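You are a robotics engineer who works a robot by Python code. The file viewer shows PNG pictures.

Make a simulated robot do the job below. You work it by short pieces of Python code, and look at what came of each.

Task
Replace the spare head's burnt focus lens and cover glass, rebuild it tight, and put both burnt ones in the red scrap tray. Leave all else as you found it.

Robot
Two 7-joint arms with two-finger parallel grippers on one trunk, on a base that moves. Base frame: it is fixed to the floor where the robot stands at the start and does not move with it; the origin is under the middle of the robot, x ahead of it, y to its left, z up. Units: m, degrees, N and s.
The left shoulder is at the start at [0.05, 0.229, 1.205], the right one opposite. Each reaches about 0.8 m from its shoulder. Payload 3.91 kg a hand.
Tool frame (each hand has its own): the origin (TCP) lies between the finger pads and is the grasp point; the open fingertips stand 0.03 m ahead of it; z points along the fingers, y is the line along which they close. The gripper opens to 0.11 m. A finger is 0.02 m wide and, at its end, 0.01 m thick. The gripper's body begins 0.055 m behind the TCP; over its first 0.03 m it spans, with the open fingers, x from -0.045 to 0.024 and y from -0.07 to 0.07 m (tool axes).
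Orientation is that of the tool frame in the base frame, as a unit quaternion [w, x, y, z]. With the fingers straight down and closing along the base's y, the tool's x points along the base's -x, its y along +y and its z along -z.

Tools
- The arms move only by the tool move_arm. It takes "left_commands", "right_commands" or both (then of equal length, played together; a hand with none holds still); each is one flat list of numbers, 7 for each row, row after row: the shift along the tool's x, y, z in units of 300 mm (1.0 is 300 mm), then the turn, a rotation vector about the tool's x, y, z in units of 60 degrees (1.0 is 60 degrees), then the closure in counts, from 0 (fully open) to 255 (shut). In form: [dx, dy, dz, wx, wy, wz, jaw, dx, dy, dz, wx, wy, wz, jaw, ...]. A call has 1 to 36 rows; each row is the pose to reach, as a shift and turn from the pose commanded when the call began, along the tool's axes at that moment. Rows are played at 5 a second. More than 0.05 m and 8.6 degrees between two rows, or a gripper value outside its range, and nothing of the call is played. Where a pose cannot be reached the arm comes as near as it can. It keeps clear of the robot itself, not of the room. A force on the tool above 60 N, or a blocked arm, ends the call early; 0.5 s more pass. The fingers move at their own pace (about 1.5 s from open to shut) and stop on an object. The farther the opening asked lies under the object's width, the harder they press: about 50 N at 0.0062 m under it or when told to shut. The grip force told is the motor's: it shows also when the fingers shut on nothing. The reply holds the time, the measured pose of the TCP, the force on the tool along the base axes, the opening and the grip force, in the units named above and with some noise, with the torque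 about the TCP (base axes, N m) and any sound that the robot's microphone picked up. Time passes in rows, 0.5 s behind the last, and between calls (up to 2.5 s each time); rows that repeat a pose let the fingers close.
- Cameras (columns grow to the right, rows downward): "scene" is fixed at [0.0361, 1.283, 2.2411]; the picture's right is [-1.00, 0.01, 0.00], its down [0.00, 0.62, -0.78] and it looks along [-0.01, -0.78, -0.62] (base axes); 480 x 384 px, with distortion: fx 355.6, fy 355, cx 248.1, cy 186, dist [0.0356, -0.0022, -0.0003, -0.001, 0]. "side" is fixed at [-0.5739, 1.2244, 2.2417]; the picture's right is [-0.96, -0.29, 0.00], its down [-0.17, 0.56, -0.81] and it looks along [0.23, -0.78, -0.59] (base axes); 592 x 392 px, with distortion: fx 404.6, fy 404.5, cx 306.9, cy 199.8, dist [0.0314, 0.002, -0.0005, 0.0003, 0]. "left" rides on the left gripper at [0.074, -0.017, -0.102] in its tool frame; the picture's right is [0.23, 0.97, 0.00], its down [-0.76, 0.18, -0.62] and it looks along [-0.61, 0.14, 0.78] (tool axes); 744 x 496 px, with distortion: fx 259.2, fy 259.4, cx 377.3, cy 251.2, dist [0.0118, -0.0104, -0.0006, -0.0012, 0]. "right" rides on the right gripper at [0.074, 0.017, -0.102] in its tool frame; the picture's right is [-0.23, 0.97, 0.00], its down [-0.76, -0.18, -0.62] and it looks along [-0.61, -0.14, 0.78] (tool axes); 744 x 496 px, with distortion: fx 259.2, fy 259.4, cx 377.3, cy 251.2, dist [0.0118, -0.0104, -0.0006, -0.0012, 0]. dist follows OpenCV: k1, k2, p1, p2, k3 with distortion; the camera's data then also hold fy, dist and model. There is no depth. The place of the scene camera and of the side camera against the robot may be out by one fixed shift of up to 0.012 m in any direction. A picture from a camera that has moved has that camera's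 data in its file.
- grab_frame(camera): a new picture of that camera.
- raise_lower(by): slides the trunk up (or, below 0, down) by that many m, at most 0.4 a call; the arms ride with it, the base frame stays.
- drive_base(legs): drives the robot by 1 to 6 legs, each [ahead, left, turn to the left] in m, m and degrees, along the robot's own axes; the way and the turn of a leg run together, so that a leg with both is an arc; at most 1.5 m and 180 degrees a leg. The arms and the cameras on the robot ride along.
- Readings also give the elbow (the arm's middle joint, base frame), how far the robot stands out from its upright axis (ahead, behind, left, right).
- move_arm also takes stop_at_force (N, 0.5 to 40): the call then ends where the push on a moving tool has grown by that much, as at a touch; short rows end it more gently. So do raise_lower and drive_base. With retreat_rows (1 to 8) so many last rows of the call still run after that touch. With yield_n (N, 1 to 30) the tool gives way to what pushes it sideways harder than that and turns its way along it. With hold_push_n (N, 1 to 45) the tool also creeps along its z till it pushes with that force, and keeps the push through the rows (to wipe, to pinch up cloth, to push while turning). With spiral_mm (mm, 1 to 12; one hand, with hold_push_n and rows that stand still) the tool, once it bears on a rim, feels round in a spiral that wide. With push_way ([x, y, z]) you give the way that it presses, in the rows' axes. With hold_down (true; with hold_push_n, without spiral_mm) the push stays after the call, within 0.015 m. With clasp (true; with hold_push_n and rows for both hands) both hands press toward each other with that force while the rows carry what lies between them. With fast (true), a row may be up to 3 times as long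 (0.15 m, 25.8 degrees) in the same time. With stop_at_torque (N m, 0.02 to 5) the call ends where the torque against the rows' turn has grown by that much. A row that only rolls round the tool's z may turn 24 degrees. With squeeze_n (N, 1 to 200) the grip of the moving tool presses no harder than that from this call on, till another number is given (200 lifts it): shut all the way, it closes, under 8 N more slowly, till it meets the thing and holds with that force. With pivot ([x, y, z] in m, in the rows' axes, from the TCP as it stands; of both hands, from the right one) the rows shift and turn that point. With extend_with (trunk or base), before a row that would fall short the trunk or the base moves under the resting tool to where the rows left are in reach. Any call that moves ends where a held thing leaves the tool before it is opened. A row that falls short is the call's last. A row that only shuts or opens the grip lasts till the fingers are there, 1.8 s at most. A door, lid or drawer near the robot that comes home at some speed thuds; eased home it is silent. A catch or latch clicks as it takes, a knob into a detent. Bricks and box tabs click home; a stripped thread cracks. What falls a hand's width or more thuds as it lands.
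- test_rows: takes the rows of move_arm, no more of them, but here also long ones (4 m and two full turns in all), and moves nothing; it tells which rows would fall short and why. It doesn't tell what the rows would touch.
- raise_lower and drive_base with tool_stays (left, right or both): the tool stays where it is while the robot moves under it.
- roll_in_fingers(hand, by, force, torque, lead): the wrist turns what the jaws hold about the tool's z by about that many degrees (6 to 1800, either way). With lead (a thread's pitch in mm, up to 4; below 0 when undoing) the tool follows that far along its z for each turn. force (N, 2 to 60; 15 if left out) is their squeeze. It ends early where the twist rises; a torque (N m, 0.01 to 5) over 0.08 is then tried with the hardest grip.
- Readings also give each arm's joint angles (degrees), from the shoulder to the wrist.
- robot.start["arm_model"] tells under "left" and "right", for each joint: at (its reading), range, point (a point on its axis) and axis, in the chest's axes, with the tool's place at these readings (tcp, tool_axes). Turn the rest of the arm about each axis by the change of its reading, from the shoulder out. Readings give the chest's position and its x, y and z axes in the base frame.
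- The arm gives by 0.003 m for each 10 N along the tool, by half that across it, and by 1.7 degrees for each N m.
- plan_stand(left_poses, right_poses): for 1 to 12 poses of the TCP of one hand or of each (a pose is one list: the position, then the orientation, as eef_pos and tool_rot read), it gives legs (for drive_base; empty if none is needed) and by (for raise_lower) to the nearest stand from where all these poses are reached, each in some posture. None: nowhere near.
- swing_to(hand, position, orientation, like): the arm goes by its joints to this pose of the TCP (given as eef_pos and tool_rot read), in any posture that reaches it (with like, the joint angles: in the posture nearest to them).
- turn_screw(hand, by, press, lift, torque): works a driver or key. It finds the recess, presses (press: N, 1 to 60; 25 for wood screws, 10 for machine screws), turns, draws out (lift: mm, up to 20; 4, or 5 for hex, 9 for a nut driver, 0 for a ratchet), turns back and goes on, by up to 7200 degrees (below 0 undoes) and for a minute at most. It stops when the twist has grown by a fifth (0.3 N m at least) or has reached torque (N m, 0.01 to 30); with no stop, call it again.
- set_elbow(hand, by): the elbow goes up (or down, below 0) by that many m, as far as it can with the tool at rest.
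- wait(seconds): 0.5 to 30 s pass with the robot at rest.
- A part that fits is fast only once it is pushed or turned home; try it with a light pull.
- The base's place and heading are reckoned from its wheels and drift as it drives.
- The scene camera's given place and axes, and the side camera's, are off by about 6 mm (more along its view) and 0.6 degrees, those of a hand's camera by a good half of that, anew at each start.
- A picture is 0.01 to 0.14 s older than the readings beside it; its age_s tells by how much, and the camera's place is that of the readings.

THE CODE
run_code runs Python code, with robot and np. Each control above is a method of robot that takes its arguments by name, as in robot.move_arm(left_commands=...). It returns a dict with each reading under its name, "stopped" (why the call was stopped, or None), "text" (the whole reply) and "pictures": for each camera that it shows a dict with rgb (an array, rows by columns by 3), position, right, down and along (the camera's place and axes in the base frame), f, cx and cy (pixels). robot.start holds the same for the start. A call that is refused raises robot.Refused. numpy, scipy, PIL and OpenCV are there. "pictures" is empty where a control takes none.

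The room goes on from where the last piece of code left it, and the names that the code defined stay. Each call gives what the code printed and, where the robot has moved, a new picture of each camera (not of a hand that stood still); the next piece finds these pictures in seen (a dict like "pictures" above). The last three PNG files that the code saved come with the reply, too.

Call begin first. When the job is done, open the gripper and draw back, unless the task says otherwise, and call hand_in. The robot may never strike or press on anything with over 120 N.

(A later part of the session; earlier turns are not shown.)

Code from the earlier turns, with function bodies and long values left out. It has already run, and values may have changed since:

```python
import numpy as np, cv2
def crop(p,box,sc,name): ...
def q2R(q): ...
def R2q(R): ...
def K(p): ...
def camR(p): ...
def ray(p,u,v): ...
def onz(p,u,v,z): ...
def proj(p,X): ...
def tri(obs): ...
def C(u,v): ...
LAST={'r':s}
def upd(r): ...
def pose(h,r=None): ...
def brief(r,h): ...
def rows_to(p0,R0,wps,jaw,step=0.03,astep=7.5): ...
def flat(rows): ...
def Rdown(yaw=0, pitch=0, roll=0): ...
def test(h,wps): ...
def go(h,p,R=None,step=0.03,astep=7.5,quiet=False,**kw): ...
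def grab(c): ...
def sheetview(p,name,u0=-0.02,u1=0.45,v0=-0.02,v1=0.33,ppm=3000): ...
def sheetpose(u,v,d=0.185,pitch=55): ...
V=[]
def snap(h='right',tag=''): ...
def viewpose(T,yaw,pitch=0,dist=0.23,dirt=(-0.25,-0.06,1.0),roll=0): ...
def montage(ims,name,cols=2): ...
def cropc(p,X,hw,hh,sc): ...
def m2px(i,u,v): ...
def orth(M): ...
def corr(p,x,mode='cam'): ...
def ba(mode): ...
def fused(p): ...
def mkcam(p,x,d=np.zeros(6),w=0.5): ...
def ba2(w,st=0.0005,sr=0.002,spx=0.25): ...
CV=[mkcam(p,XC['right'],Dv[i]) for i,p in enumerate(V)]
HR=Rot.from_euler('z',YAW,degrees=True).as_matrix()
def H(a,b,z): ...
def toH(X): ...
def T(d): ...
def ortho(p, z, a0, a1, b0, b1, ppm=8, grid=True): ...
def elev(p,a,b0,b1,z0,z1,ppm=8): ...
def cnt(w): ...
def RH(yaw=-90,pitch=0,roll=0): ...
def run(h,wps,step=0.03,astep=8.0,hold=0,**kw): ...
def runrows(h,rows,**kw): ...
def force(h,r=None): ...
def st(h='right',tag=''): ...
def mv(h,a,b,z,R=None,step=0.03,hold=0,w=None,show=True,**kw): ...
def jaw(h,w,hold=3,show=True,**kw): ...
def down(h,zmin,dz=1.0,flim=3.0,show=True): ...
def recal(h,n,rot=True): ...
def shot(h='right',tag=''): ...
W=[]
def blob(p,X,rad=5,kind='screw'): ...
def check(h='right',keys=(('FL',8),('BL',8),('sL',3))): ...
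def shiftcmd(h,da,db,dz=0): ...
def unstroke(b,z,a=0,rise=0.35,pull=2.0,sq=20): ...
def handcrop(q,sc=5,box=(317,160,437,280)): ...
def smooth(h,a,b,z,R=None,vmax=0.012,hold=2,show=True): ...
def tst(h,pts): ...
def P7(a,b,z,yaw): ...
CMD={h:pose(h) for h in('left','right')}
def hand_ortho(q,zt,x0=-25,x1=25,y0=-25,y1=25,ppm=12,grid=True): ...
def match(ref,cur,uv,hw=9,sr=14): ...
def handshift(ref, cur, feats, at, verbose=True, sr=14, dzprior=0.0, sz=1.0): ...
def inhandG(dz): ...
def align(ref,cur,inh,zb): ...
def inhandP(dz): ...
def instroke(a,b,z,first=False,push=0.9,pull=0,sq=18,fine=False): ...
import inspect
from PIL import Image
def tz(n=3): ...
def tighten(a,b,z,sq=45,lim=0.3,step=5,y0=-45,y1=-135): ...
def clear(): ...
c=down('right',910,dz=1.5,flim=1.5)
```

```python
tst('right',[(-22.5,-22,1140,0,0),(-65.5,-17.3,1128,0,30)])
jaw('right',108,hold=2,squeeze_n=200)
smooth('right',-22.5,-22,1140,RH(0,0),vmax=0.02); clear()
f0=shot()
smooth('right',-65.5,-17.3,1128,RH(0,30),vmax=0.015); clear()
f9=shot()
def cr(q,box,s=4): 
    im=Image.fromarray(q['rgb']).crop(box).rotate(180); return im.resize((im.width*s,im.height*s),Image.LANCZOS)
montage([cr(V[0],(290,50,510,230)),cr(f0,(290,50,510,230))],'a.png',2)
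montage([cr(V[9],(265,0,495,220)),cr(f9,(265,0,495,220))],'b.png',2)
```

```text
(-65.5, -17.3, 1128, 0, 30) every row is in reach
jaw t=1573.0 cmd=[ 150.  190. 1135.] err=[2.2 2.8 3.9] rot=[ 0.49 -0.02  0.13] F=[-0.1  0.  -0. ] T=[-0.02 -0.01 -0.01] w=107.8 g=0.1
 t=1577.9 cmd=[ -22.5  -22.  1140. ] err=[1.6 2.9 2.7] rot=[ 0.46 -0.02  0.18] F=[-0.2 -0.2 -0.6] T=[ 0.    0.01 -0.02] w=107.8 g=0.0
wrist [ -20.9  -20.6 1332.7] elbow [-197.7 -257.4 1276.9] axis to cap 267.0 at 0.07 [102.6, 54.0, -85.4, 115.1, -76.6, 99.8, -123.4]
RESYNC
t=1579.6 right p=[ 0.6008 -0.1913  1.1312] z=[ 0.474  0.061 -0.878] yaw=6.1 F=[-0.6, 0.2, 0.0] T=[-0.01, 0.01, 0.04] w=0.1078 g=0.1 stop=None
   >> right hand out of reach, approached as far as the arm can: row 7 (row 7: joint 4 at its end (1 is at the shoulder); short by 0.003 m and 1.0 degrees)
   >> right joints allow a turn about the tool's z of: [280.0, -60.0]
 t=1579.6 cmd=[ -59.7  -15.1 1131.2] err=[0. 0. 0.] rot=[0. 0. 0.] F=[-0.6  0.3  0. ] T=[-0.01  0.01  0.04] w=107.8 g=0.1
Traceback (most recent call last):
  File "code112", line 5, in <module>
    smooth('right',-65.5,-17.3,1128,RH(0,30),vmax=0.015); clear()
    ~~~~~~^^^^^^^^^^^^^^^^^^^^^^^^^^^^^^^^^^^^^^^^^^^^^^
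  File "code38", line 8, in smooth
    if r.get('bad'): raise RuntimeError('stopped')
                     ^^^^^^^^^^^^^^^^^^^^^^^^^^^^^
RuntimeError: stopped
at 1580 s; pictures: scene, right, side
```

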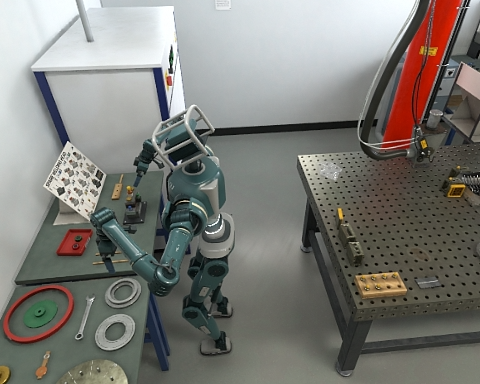

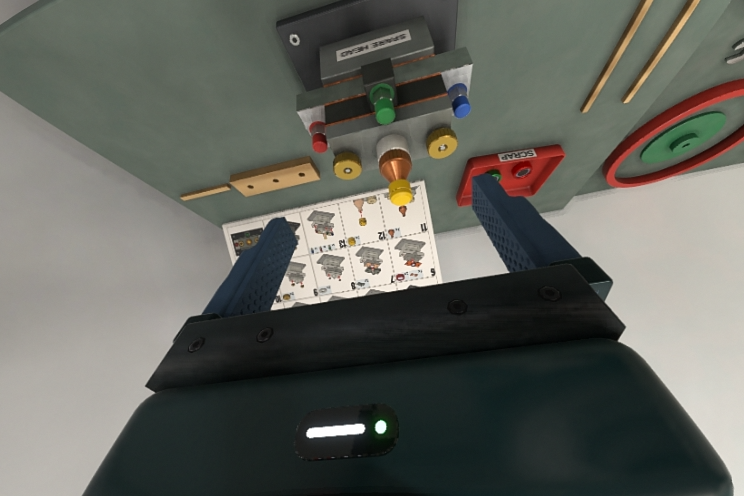

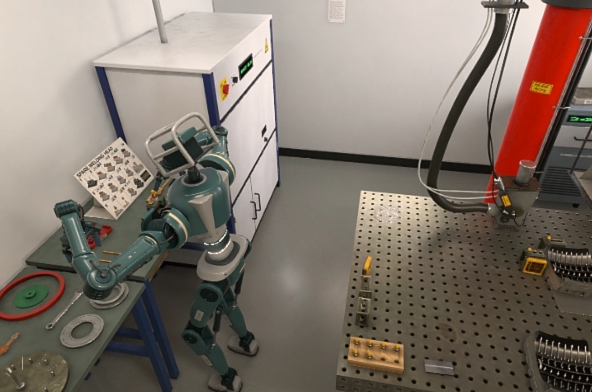

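```python
f9=shot()
def cr(q,box,s=4): 
    im=Image.fromarray(q['rgb']).crop(box).rotate(180); return im.resize((im.width*s,im.height*s),Image.LANCZOS)
montage([cr(V[0],(290,50,510,230)),cr(f0,(290,50,510,230))],'a.png',2)
montage([cr(V[9],(265,0,495,220)),cr(f9,(265,0,495,220))],'b.png',2)
montage([Image.fromarray(V[0]['rgb']),Image.fromarray(f0['rgb']),Image.fromarray(V[9]['rgb']),Image.fromarray(f9['rgb'])],'c.png',2)
```

```text
at 1580 s; pictures: a.png, b.png, c.png
```

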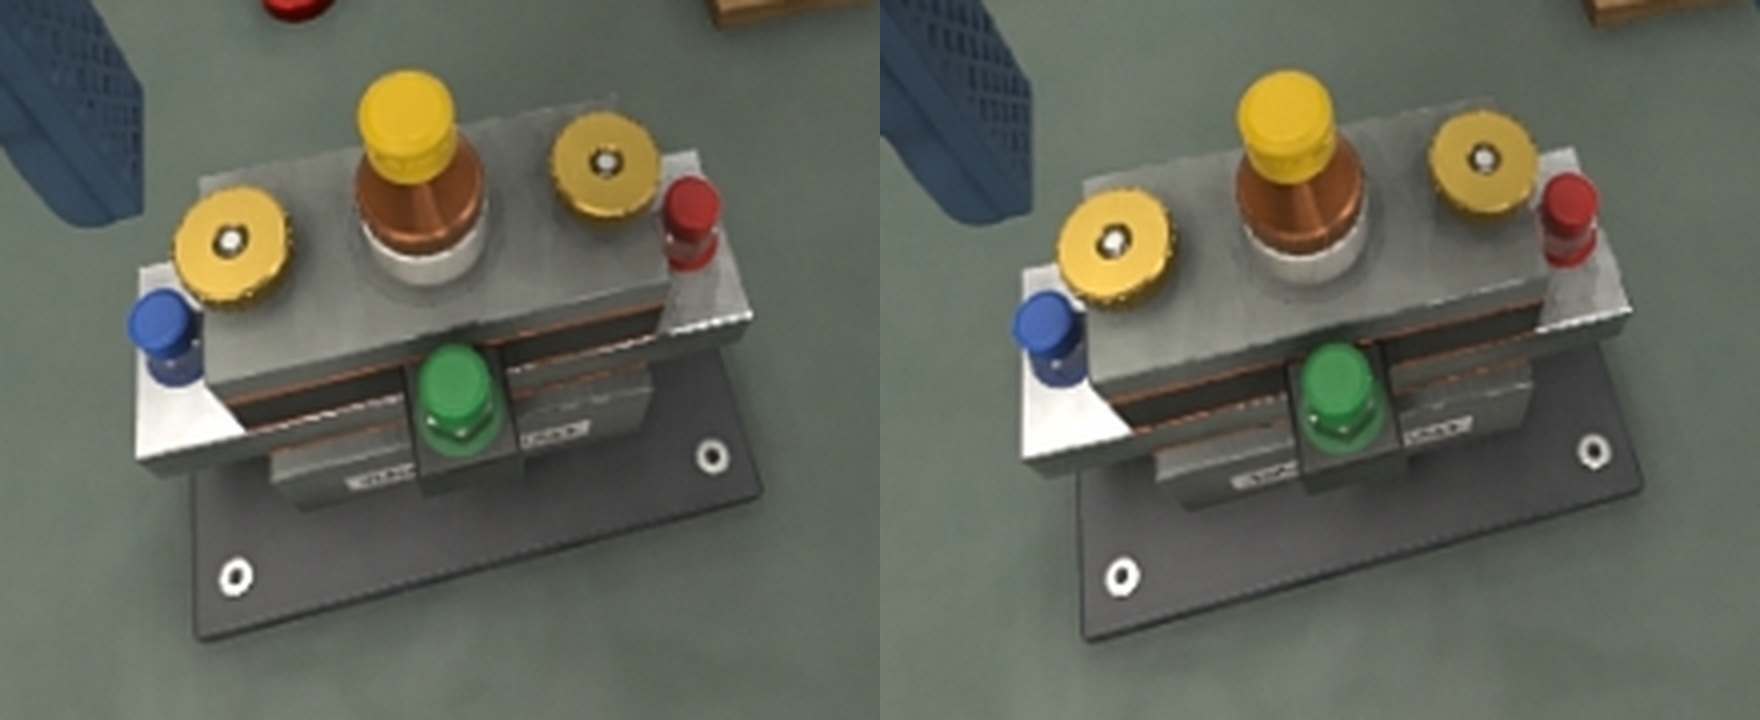

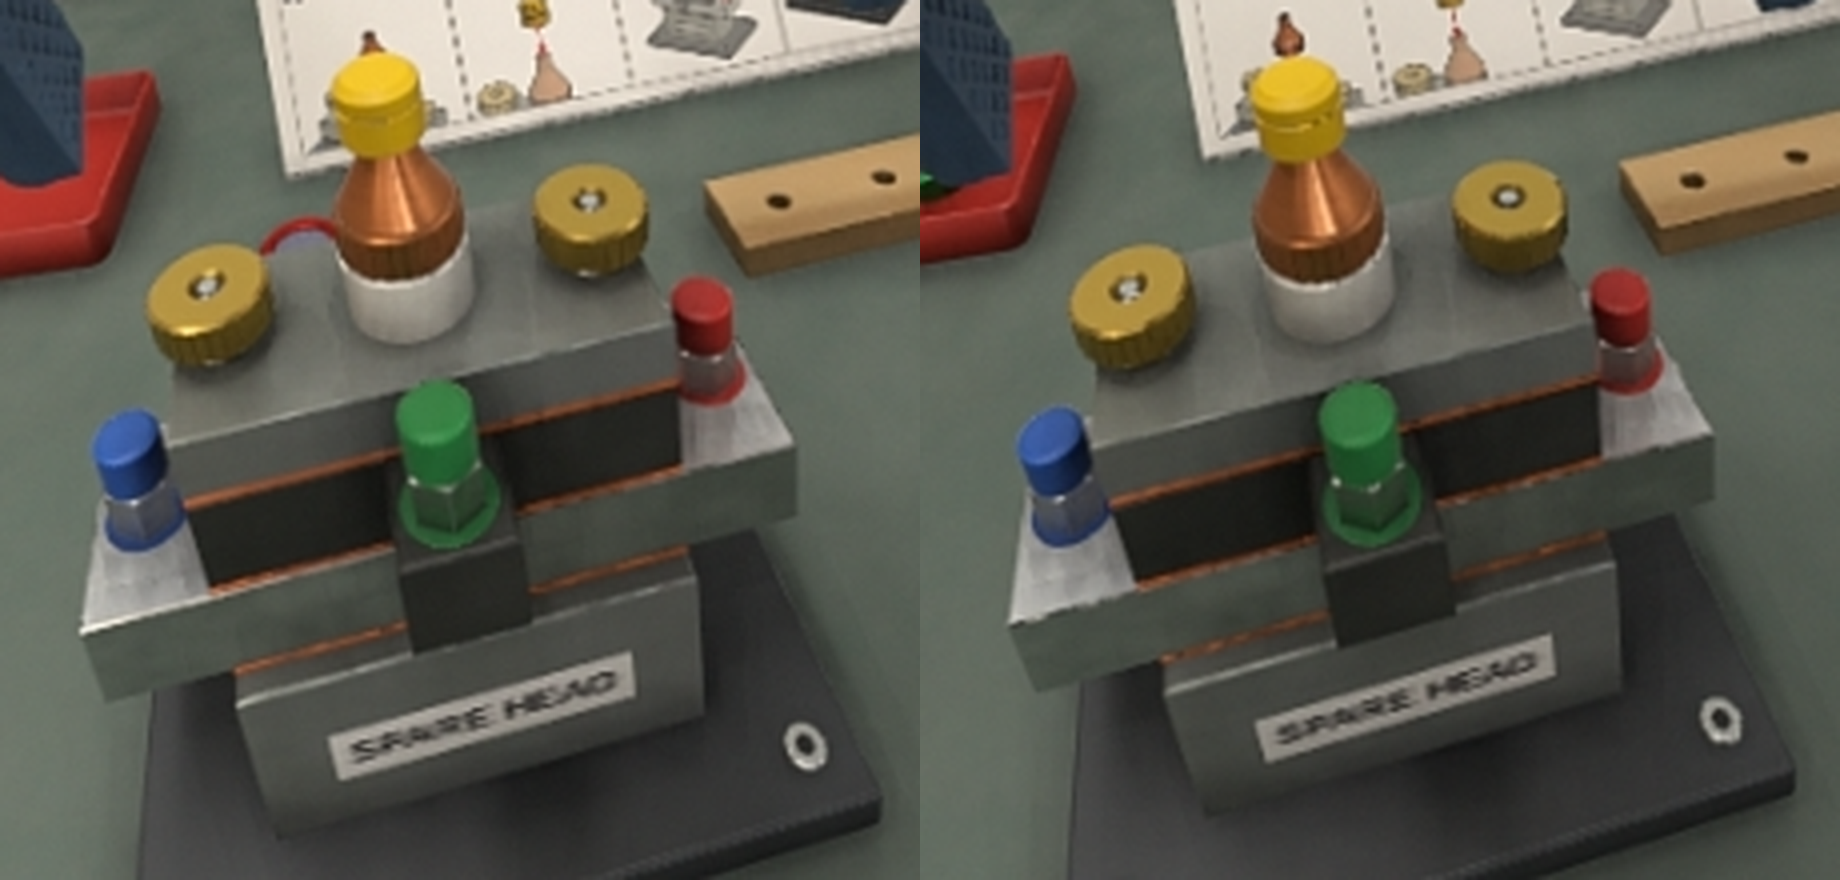

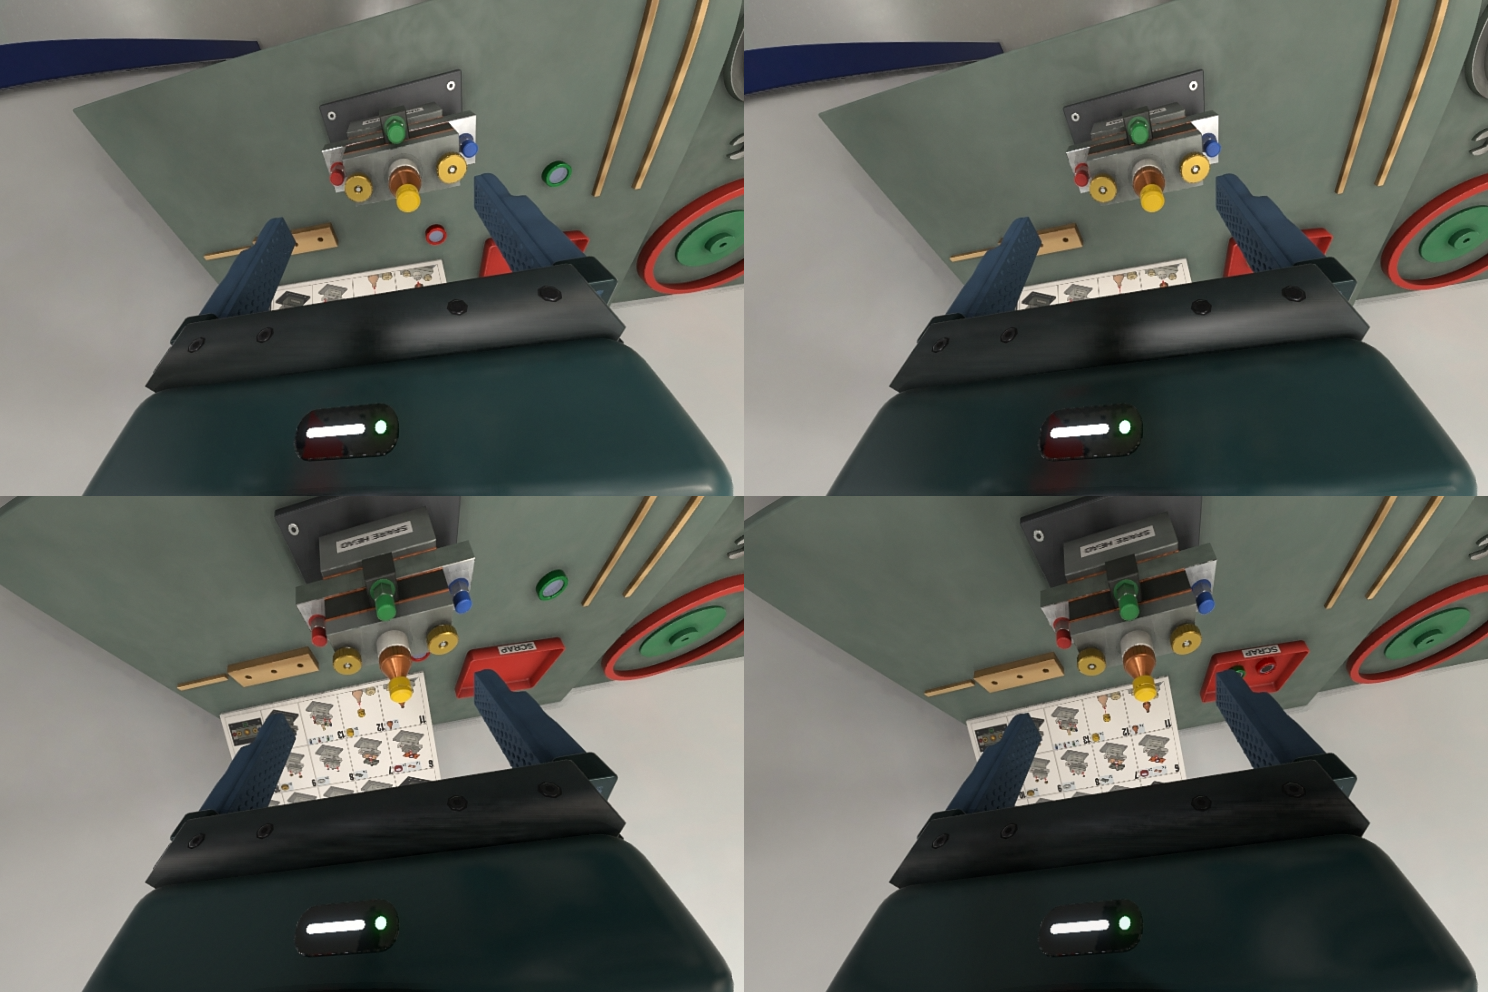

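```python
r=robot.drive_base(legs=[[-0.18,0,0]]); LAST['r']=r; print(r['stopped'],r['robot x, y, heading'])
CMD['right']=pose('right'); st()
tst('right',[(-110,-15,1020,0,30)])
```

```text
None [0.0625, 0.0207, 0.0]
 t=1581.5 cmd=[-239.7    3.6 1130. ] err=[0. 0. 0.] rot=[0. 0. 0.] F=[0.3 0.2 0.7] T=[-0.   -0.01 -0.02] w=107.8 g=0.0
(-110, -15, 1020, 0, 30) every row is in reach
at 1581 s; pictures: scene, right, left, side
```

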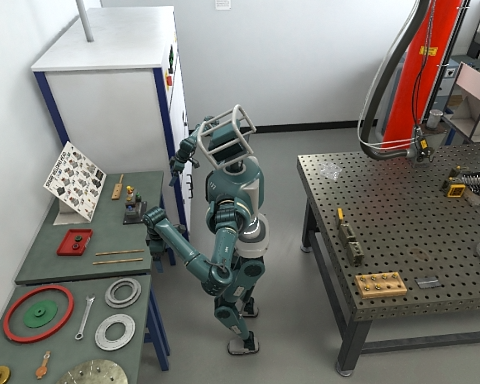

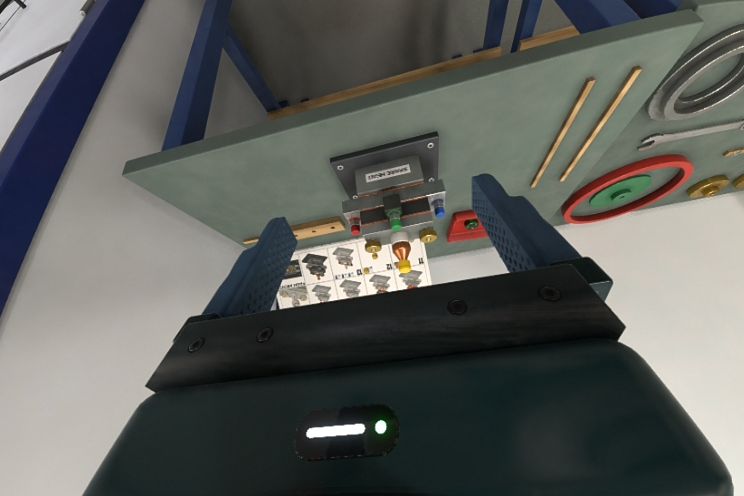

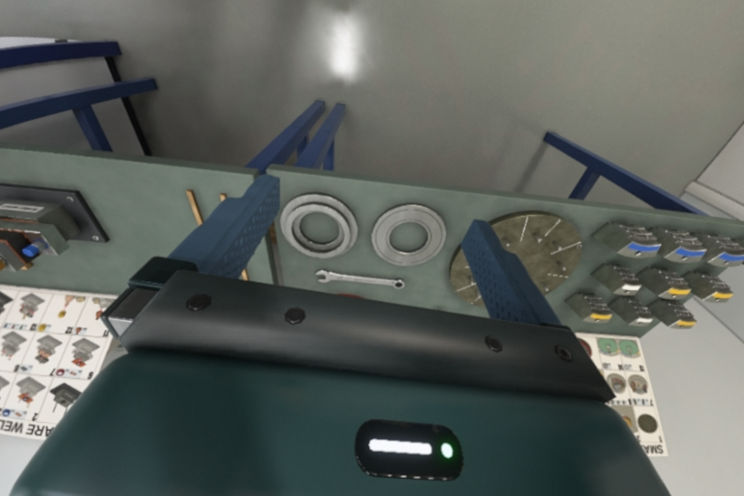

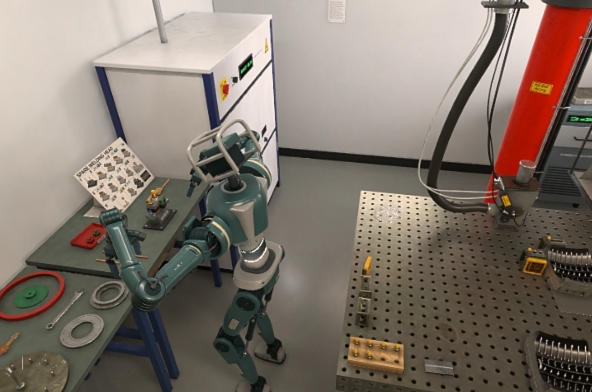

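```python
tst('right',[(-160,-10,1100,0,32),(-115,-15,1040,0,40)])
smooth('right',-160,-10,1100,RH(0,32),vmax=0.015)
smooth('right',-115,-15,1040,RH(0,40),vmax=0.012)
ims=[shot() for i in range(4)]
q=dict(ims[-1]); q['rgb']=np.mean([i['rgb'].astype(float) for i in ims],0).astype(np.uint8)
cr(q,(280,110,500,310),6).save('a.png')
```

```text
(-115, -15, 1040, 0, 40) every row is in reach
 t=1583.9 cmd=[-160.  -10. 1100.] err=[-1.7 -1.   1.2] rot=[-0.01  0.14  0.19] F=[-0.2  0.1 -0.4] T=[ 0.02 -0.    0.  ] w=107.8 g=0.1
 t=1586.4 cmd=[-115.  -15. 1040.] err=[-1.3  0.4  0.9] rot=[-0.16  0.09  0.03] F=[-0.1 -0.   0.1] T=[ 0.03 -0.02 -0.02] w=107.8 g=0.0
at 1586 s; pictures: scene, right, side, a.png
```

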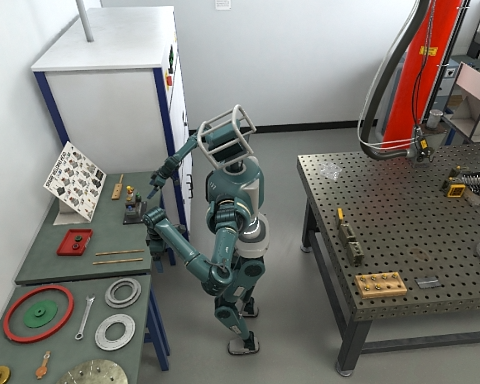

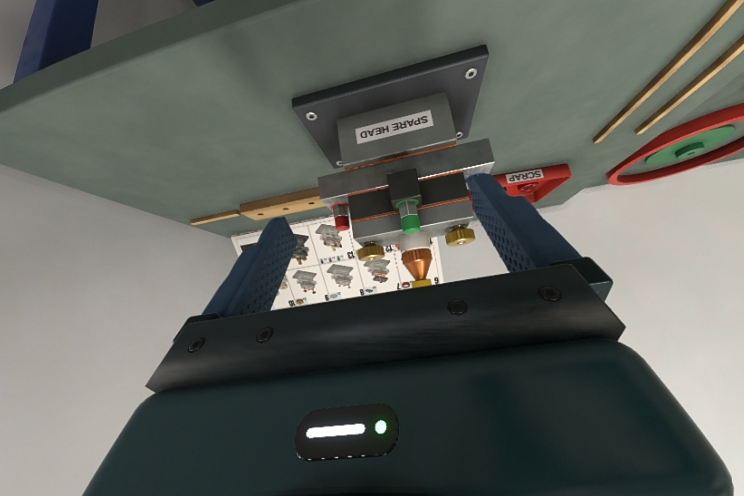

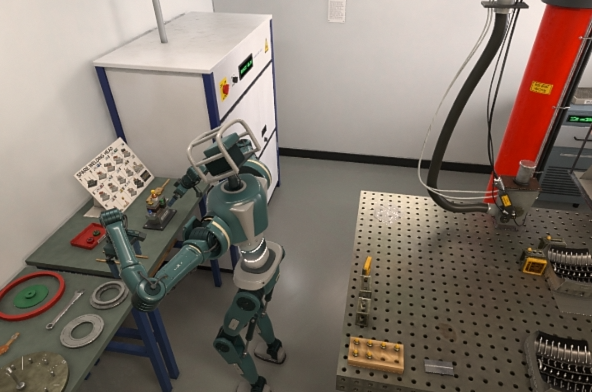

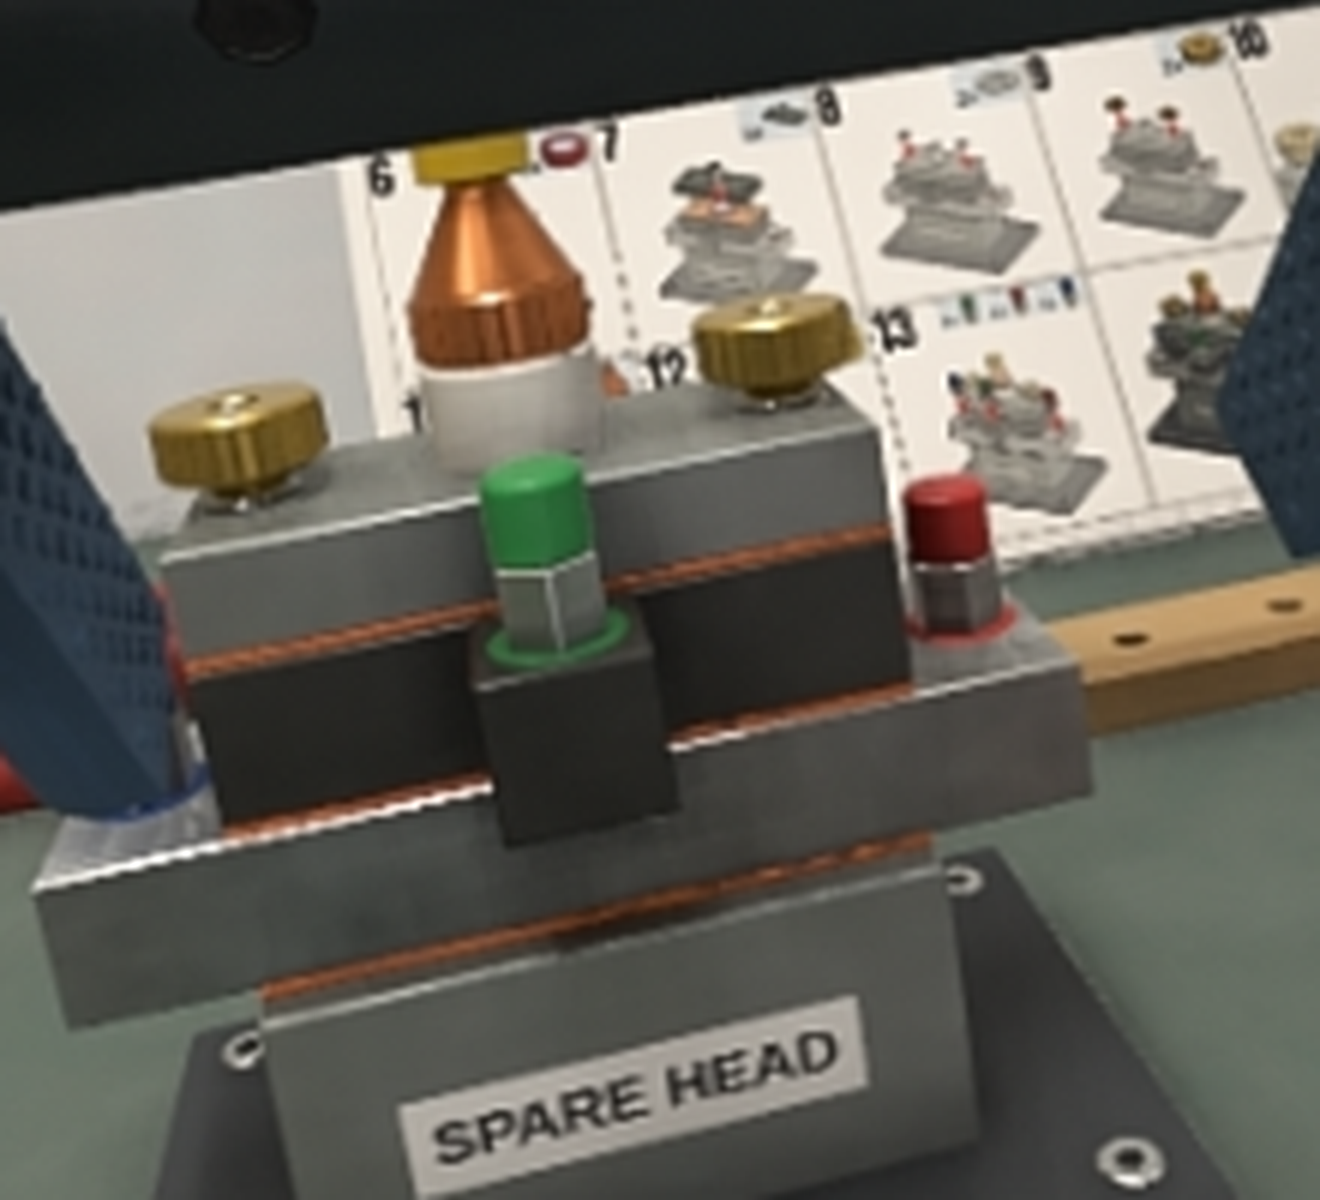

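```python
tst('right',[(-170,-10,1100,0,25),(-220,-10,1150,0,10)])
smooth('right',-170,-10,1100,RH(0,25),vmax=0.015)
smooth('right',-220,-10,1150,RH(0,10),vmax=0.015)
r=robot.wait(seconds=2); print(r['text'])
```

```text
(-220, -10, 1150, 0, 10) every row is in reach
 t=1588.7 cmd=[-170.  -10. 1100.] err=[1.8 0.  2. ] rot=[0.12 0.12 0.24] F=[-0.1 -0.3 -0.3] T=[-0.04  0.02  0.  ] w=107.8 g=0.0
 t=1590.8 cmd=[-220.  -10. 1150.] err=[ 1.2 -1.  -0.1] rot=[ 0.25 -0.01  0.22] F=[0.  0.1 0.1] T=[ 0.01 -0.02  0.03] w=107.8 g=0.0
t: 1592.8
left_eef_pos: [0.3504, 0.3943, 1.1995]
left_tool_rot: [0.001, -0.002, 1.0, 0.0]
left_ft_force: [-0.1, 0.5, -0.3]
left_mean force: [0.2, 0.02, 0.07]
left_ft_torque: [0.01, -0.02, 0.02]
left_gripper_width: 0.11
left_finger_force: 0.1
left_joint angles: [167.6, 85.9, -135.6, 123.8, -67.4, 113.6, -139.3]
left_elbow: [0.1321, 0.5564, 1.2643]
right_eef_pos: [0.4422, -0.2042, 1.1498]
right_tool_rot: [0.087, -0.055, 0.995, 0.006]
right_ft_force: [0.5, 0.5, 0.7]
right_mean force: [0.0, -0.06, 0.0]
right_ft_torque: [0.04, 0.01, 0.01]
right_gripper_width: 0.1078
right_finger_force: 0.0
right_joint angles: [103.0, 61.0, -82.2, 125.5, -82.1, 96.6, -120.9]
right_elbow: [0.2754, -0.4715, 1.2717]
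trunk travel left (down, up): [-0.451, 0.052]
robot x, y, heading: [0.062, 0.0207, 0.0]
stands out: [0.415, 0.295, 0.601, 0.552]
chest position: [0.0618, 0.0192, 1.2319]
chest axes: [[1.0, 0.0026, 0.0], [-0.0026, 1.0, 0.0], [0.0, 0.0, 1.0]]
at 1593 s; pictures: scene, right, side
```

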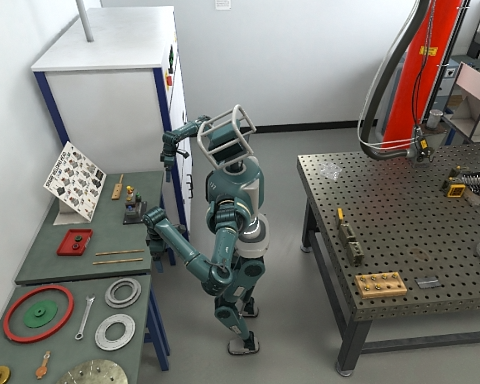

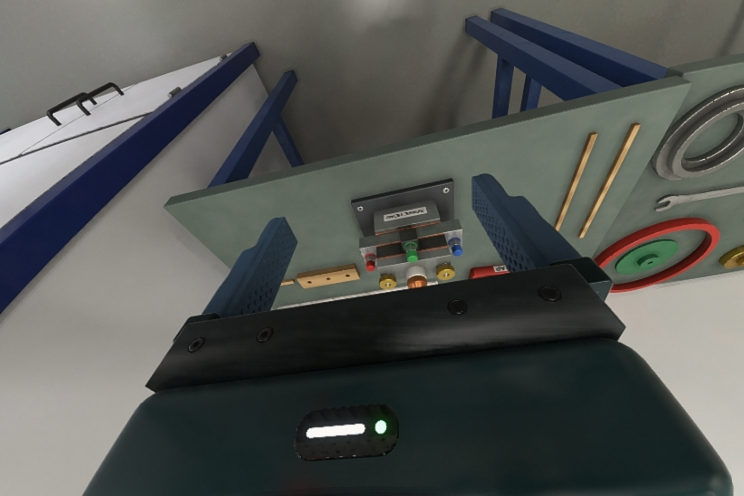

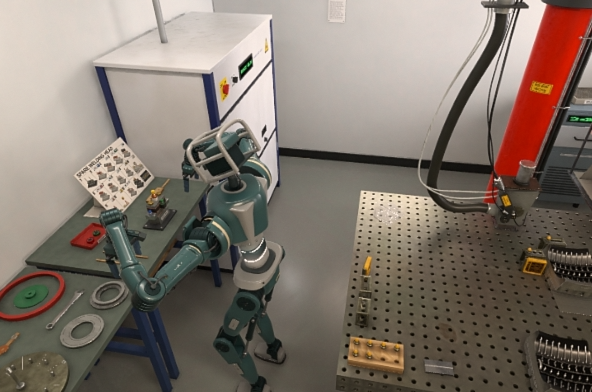

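Request:
hand_in()

```text
Handed in.
```

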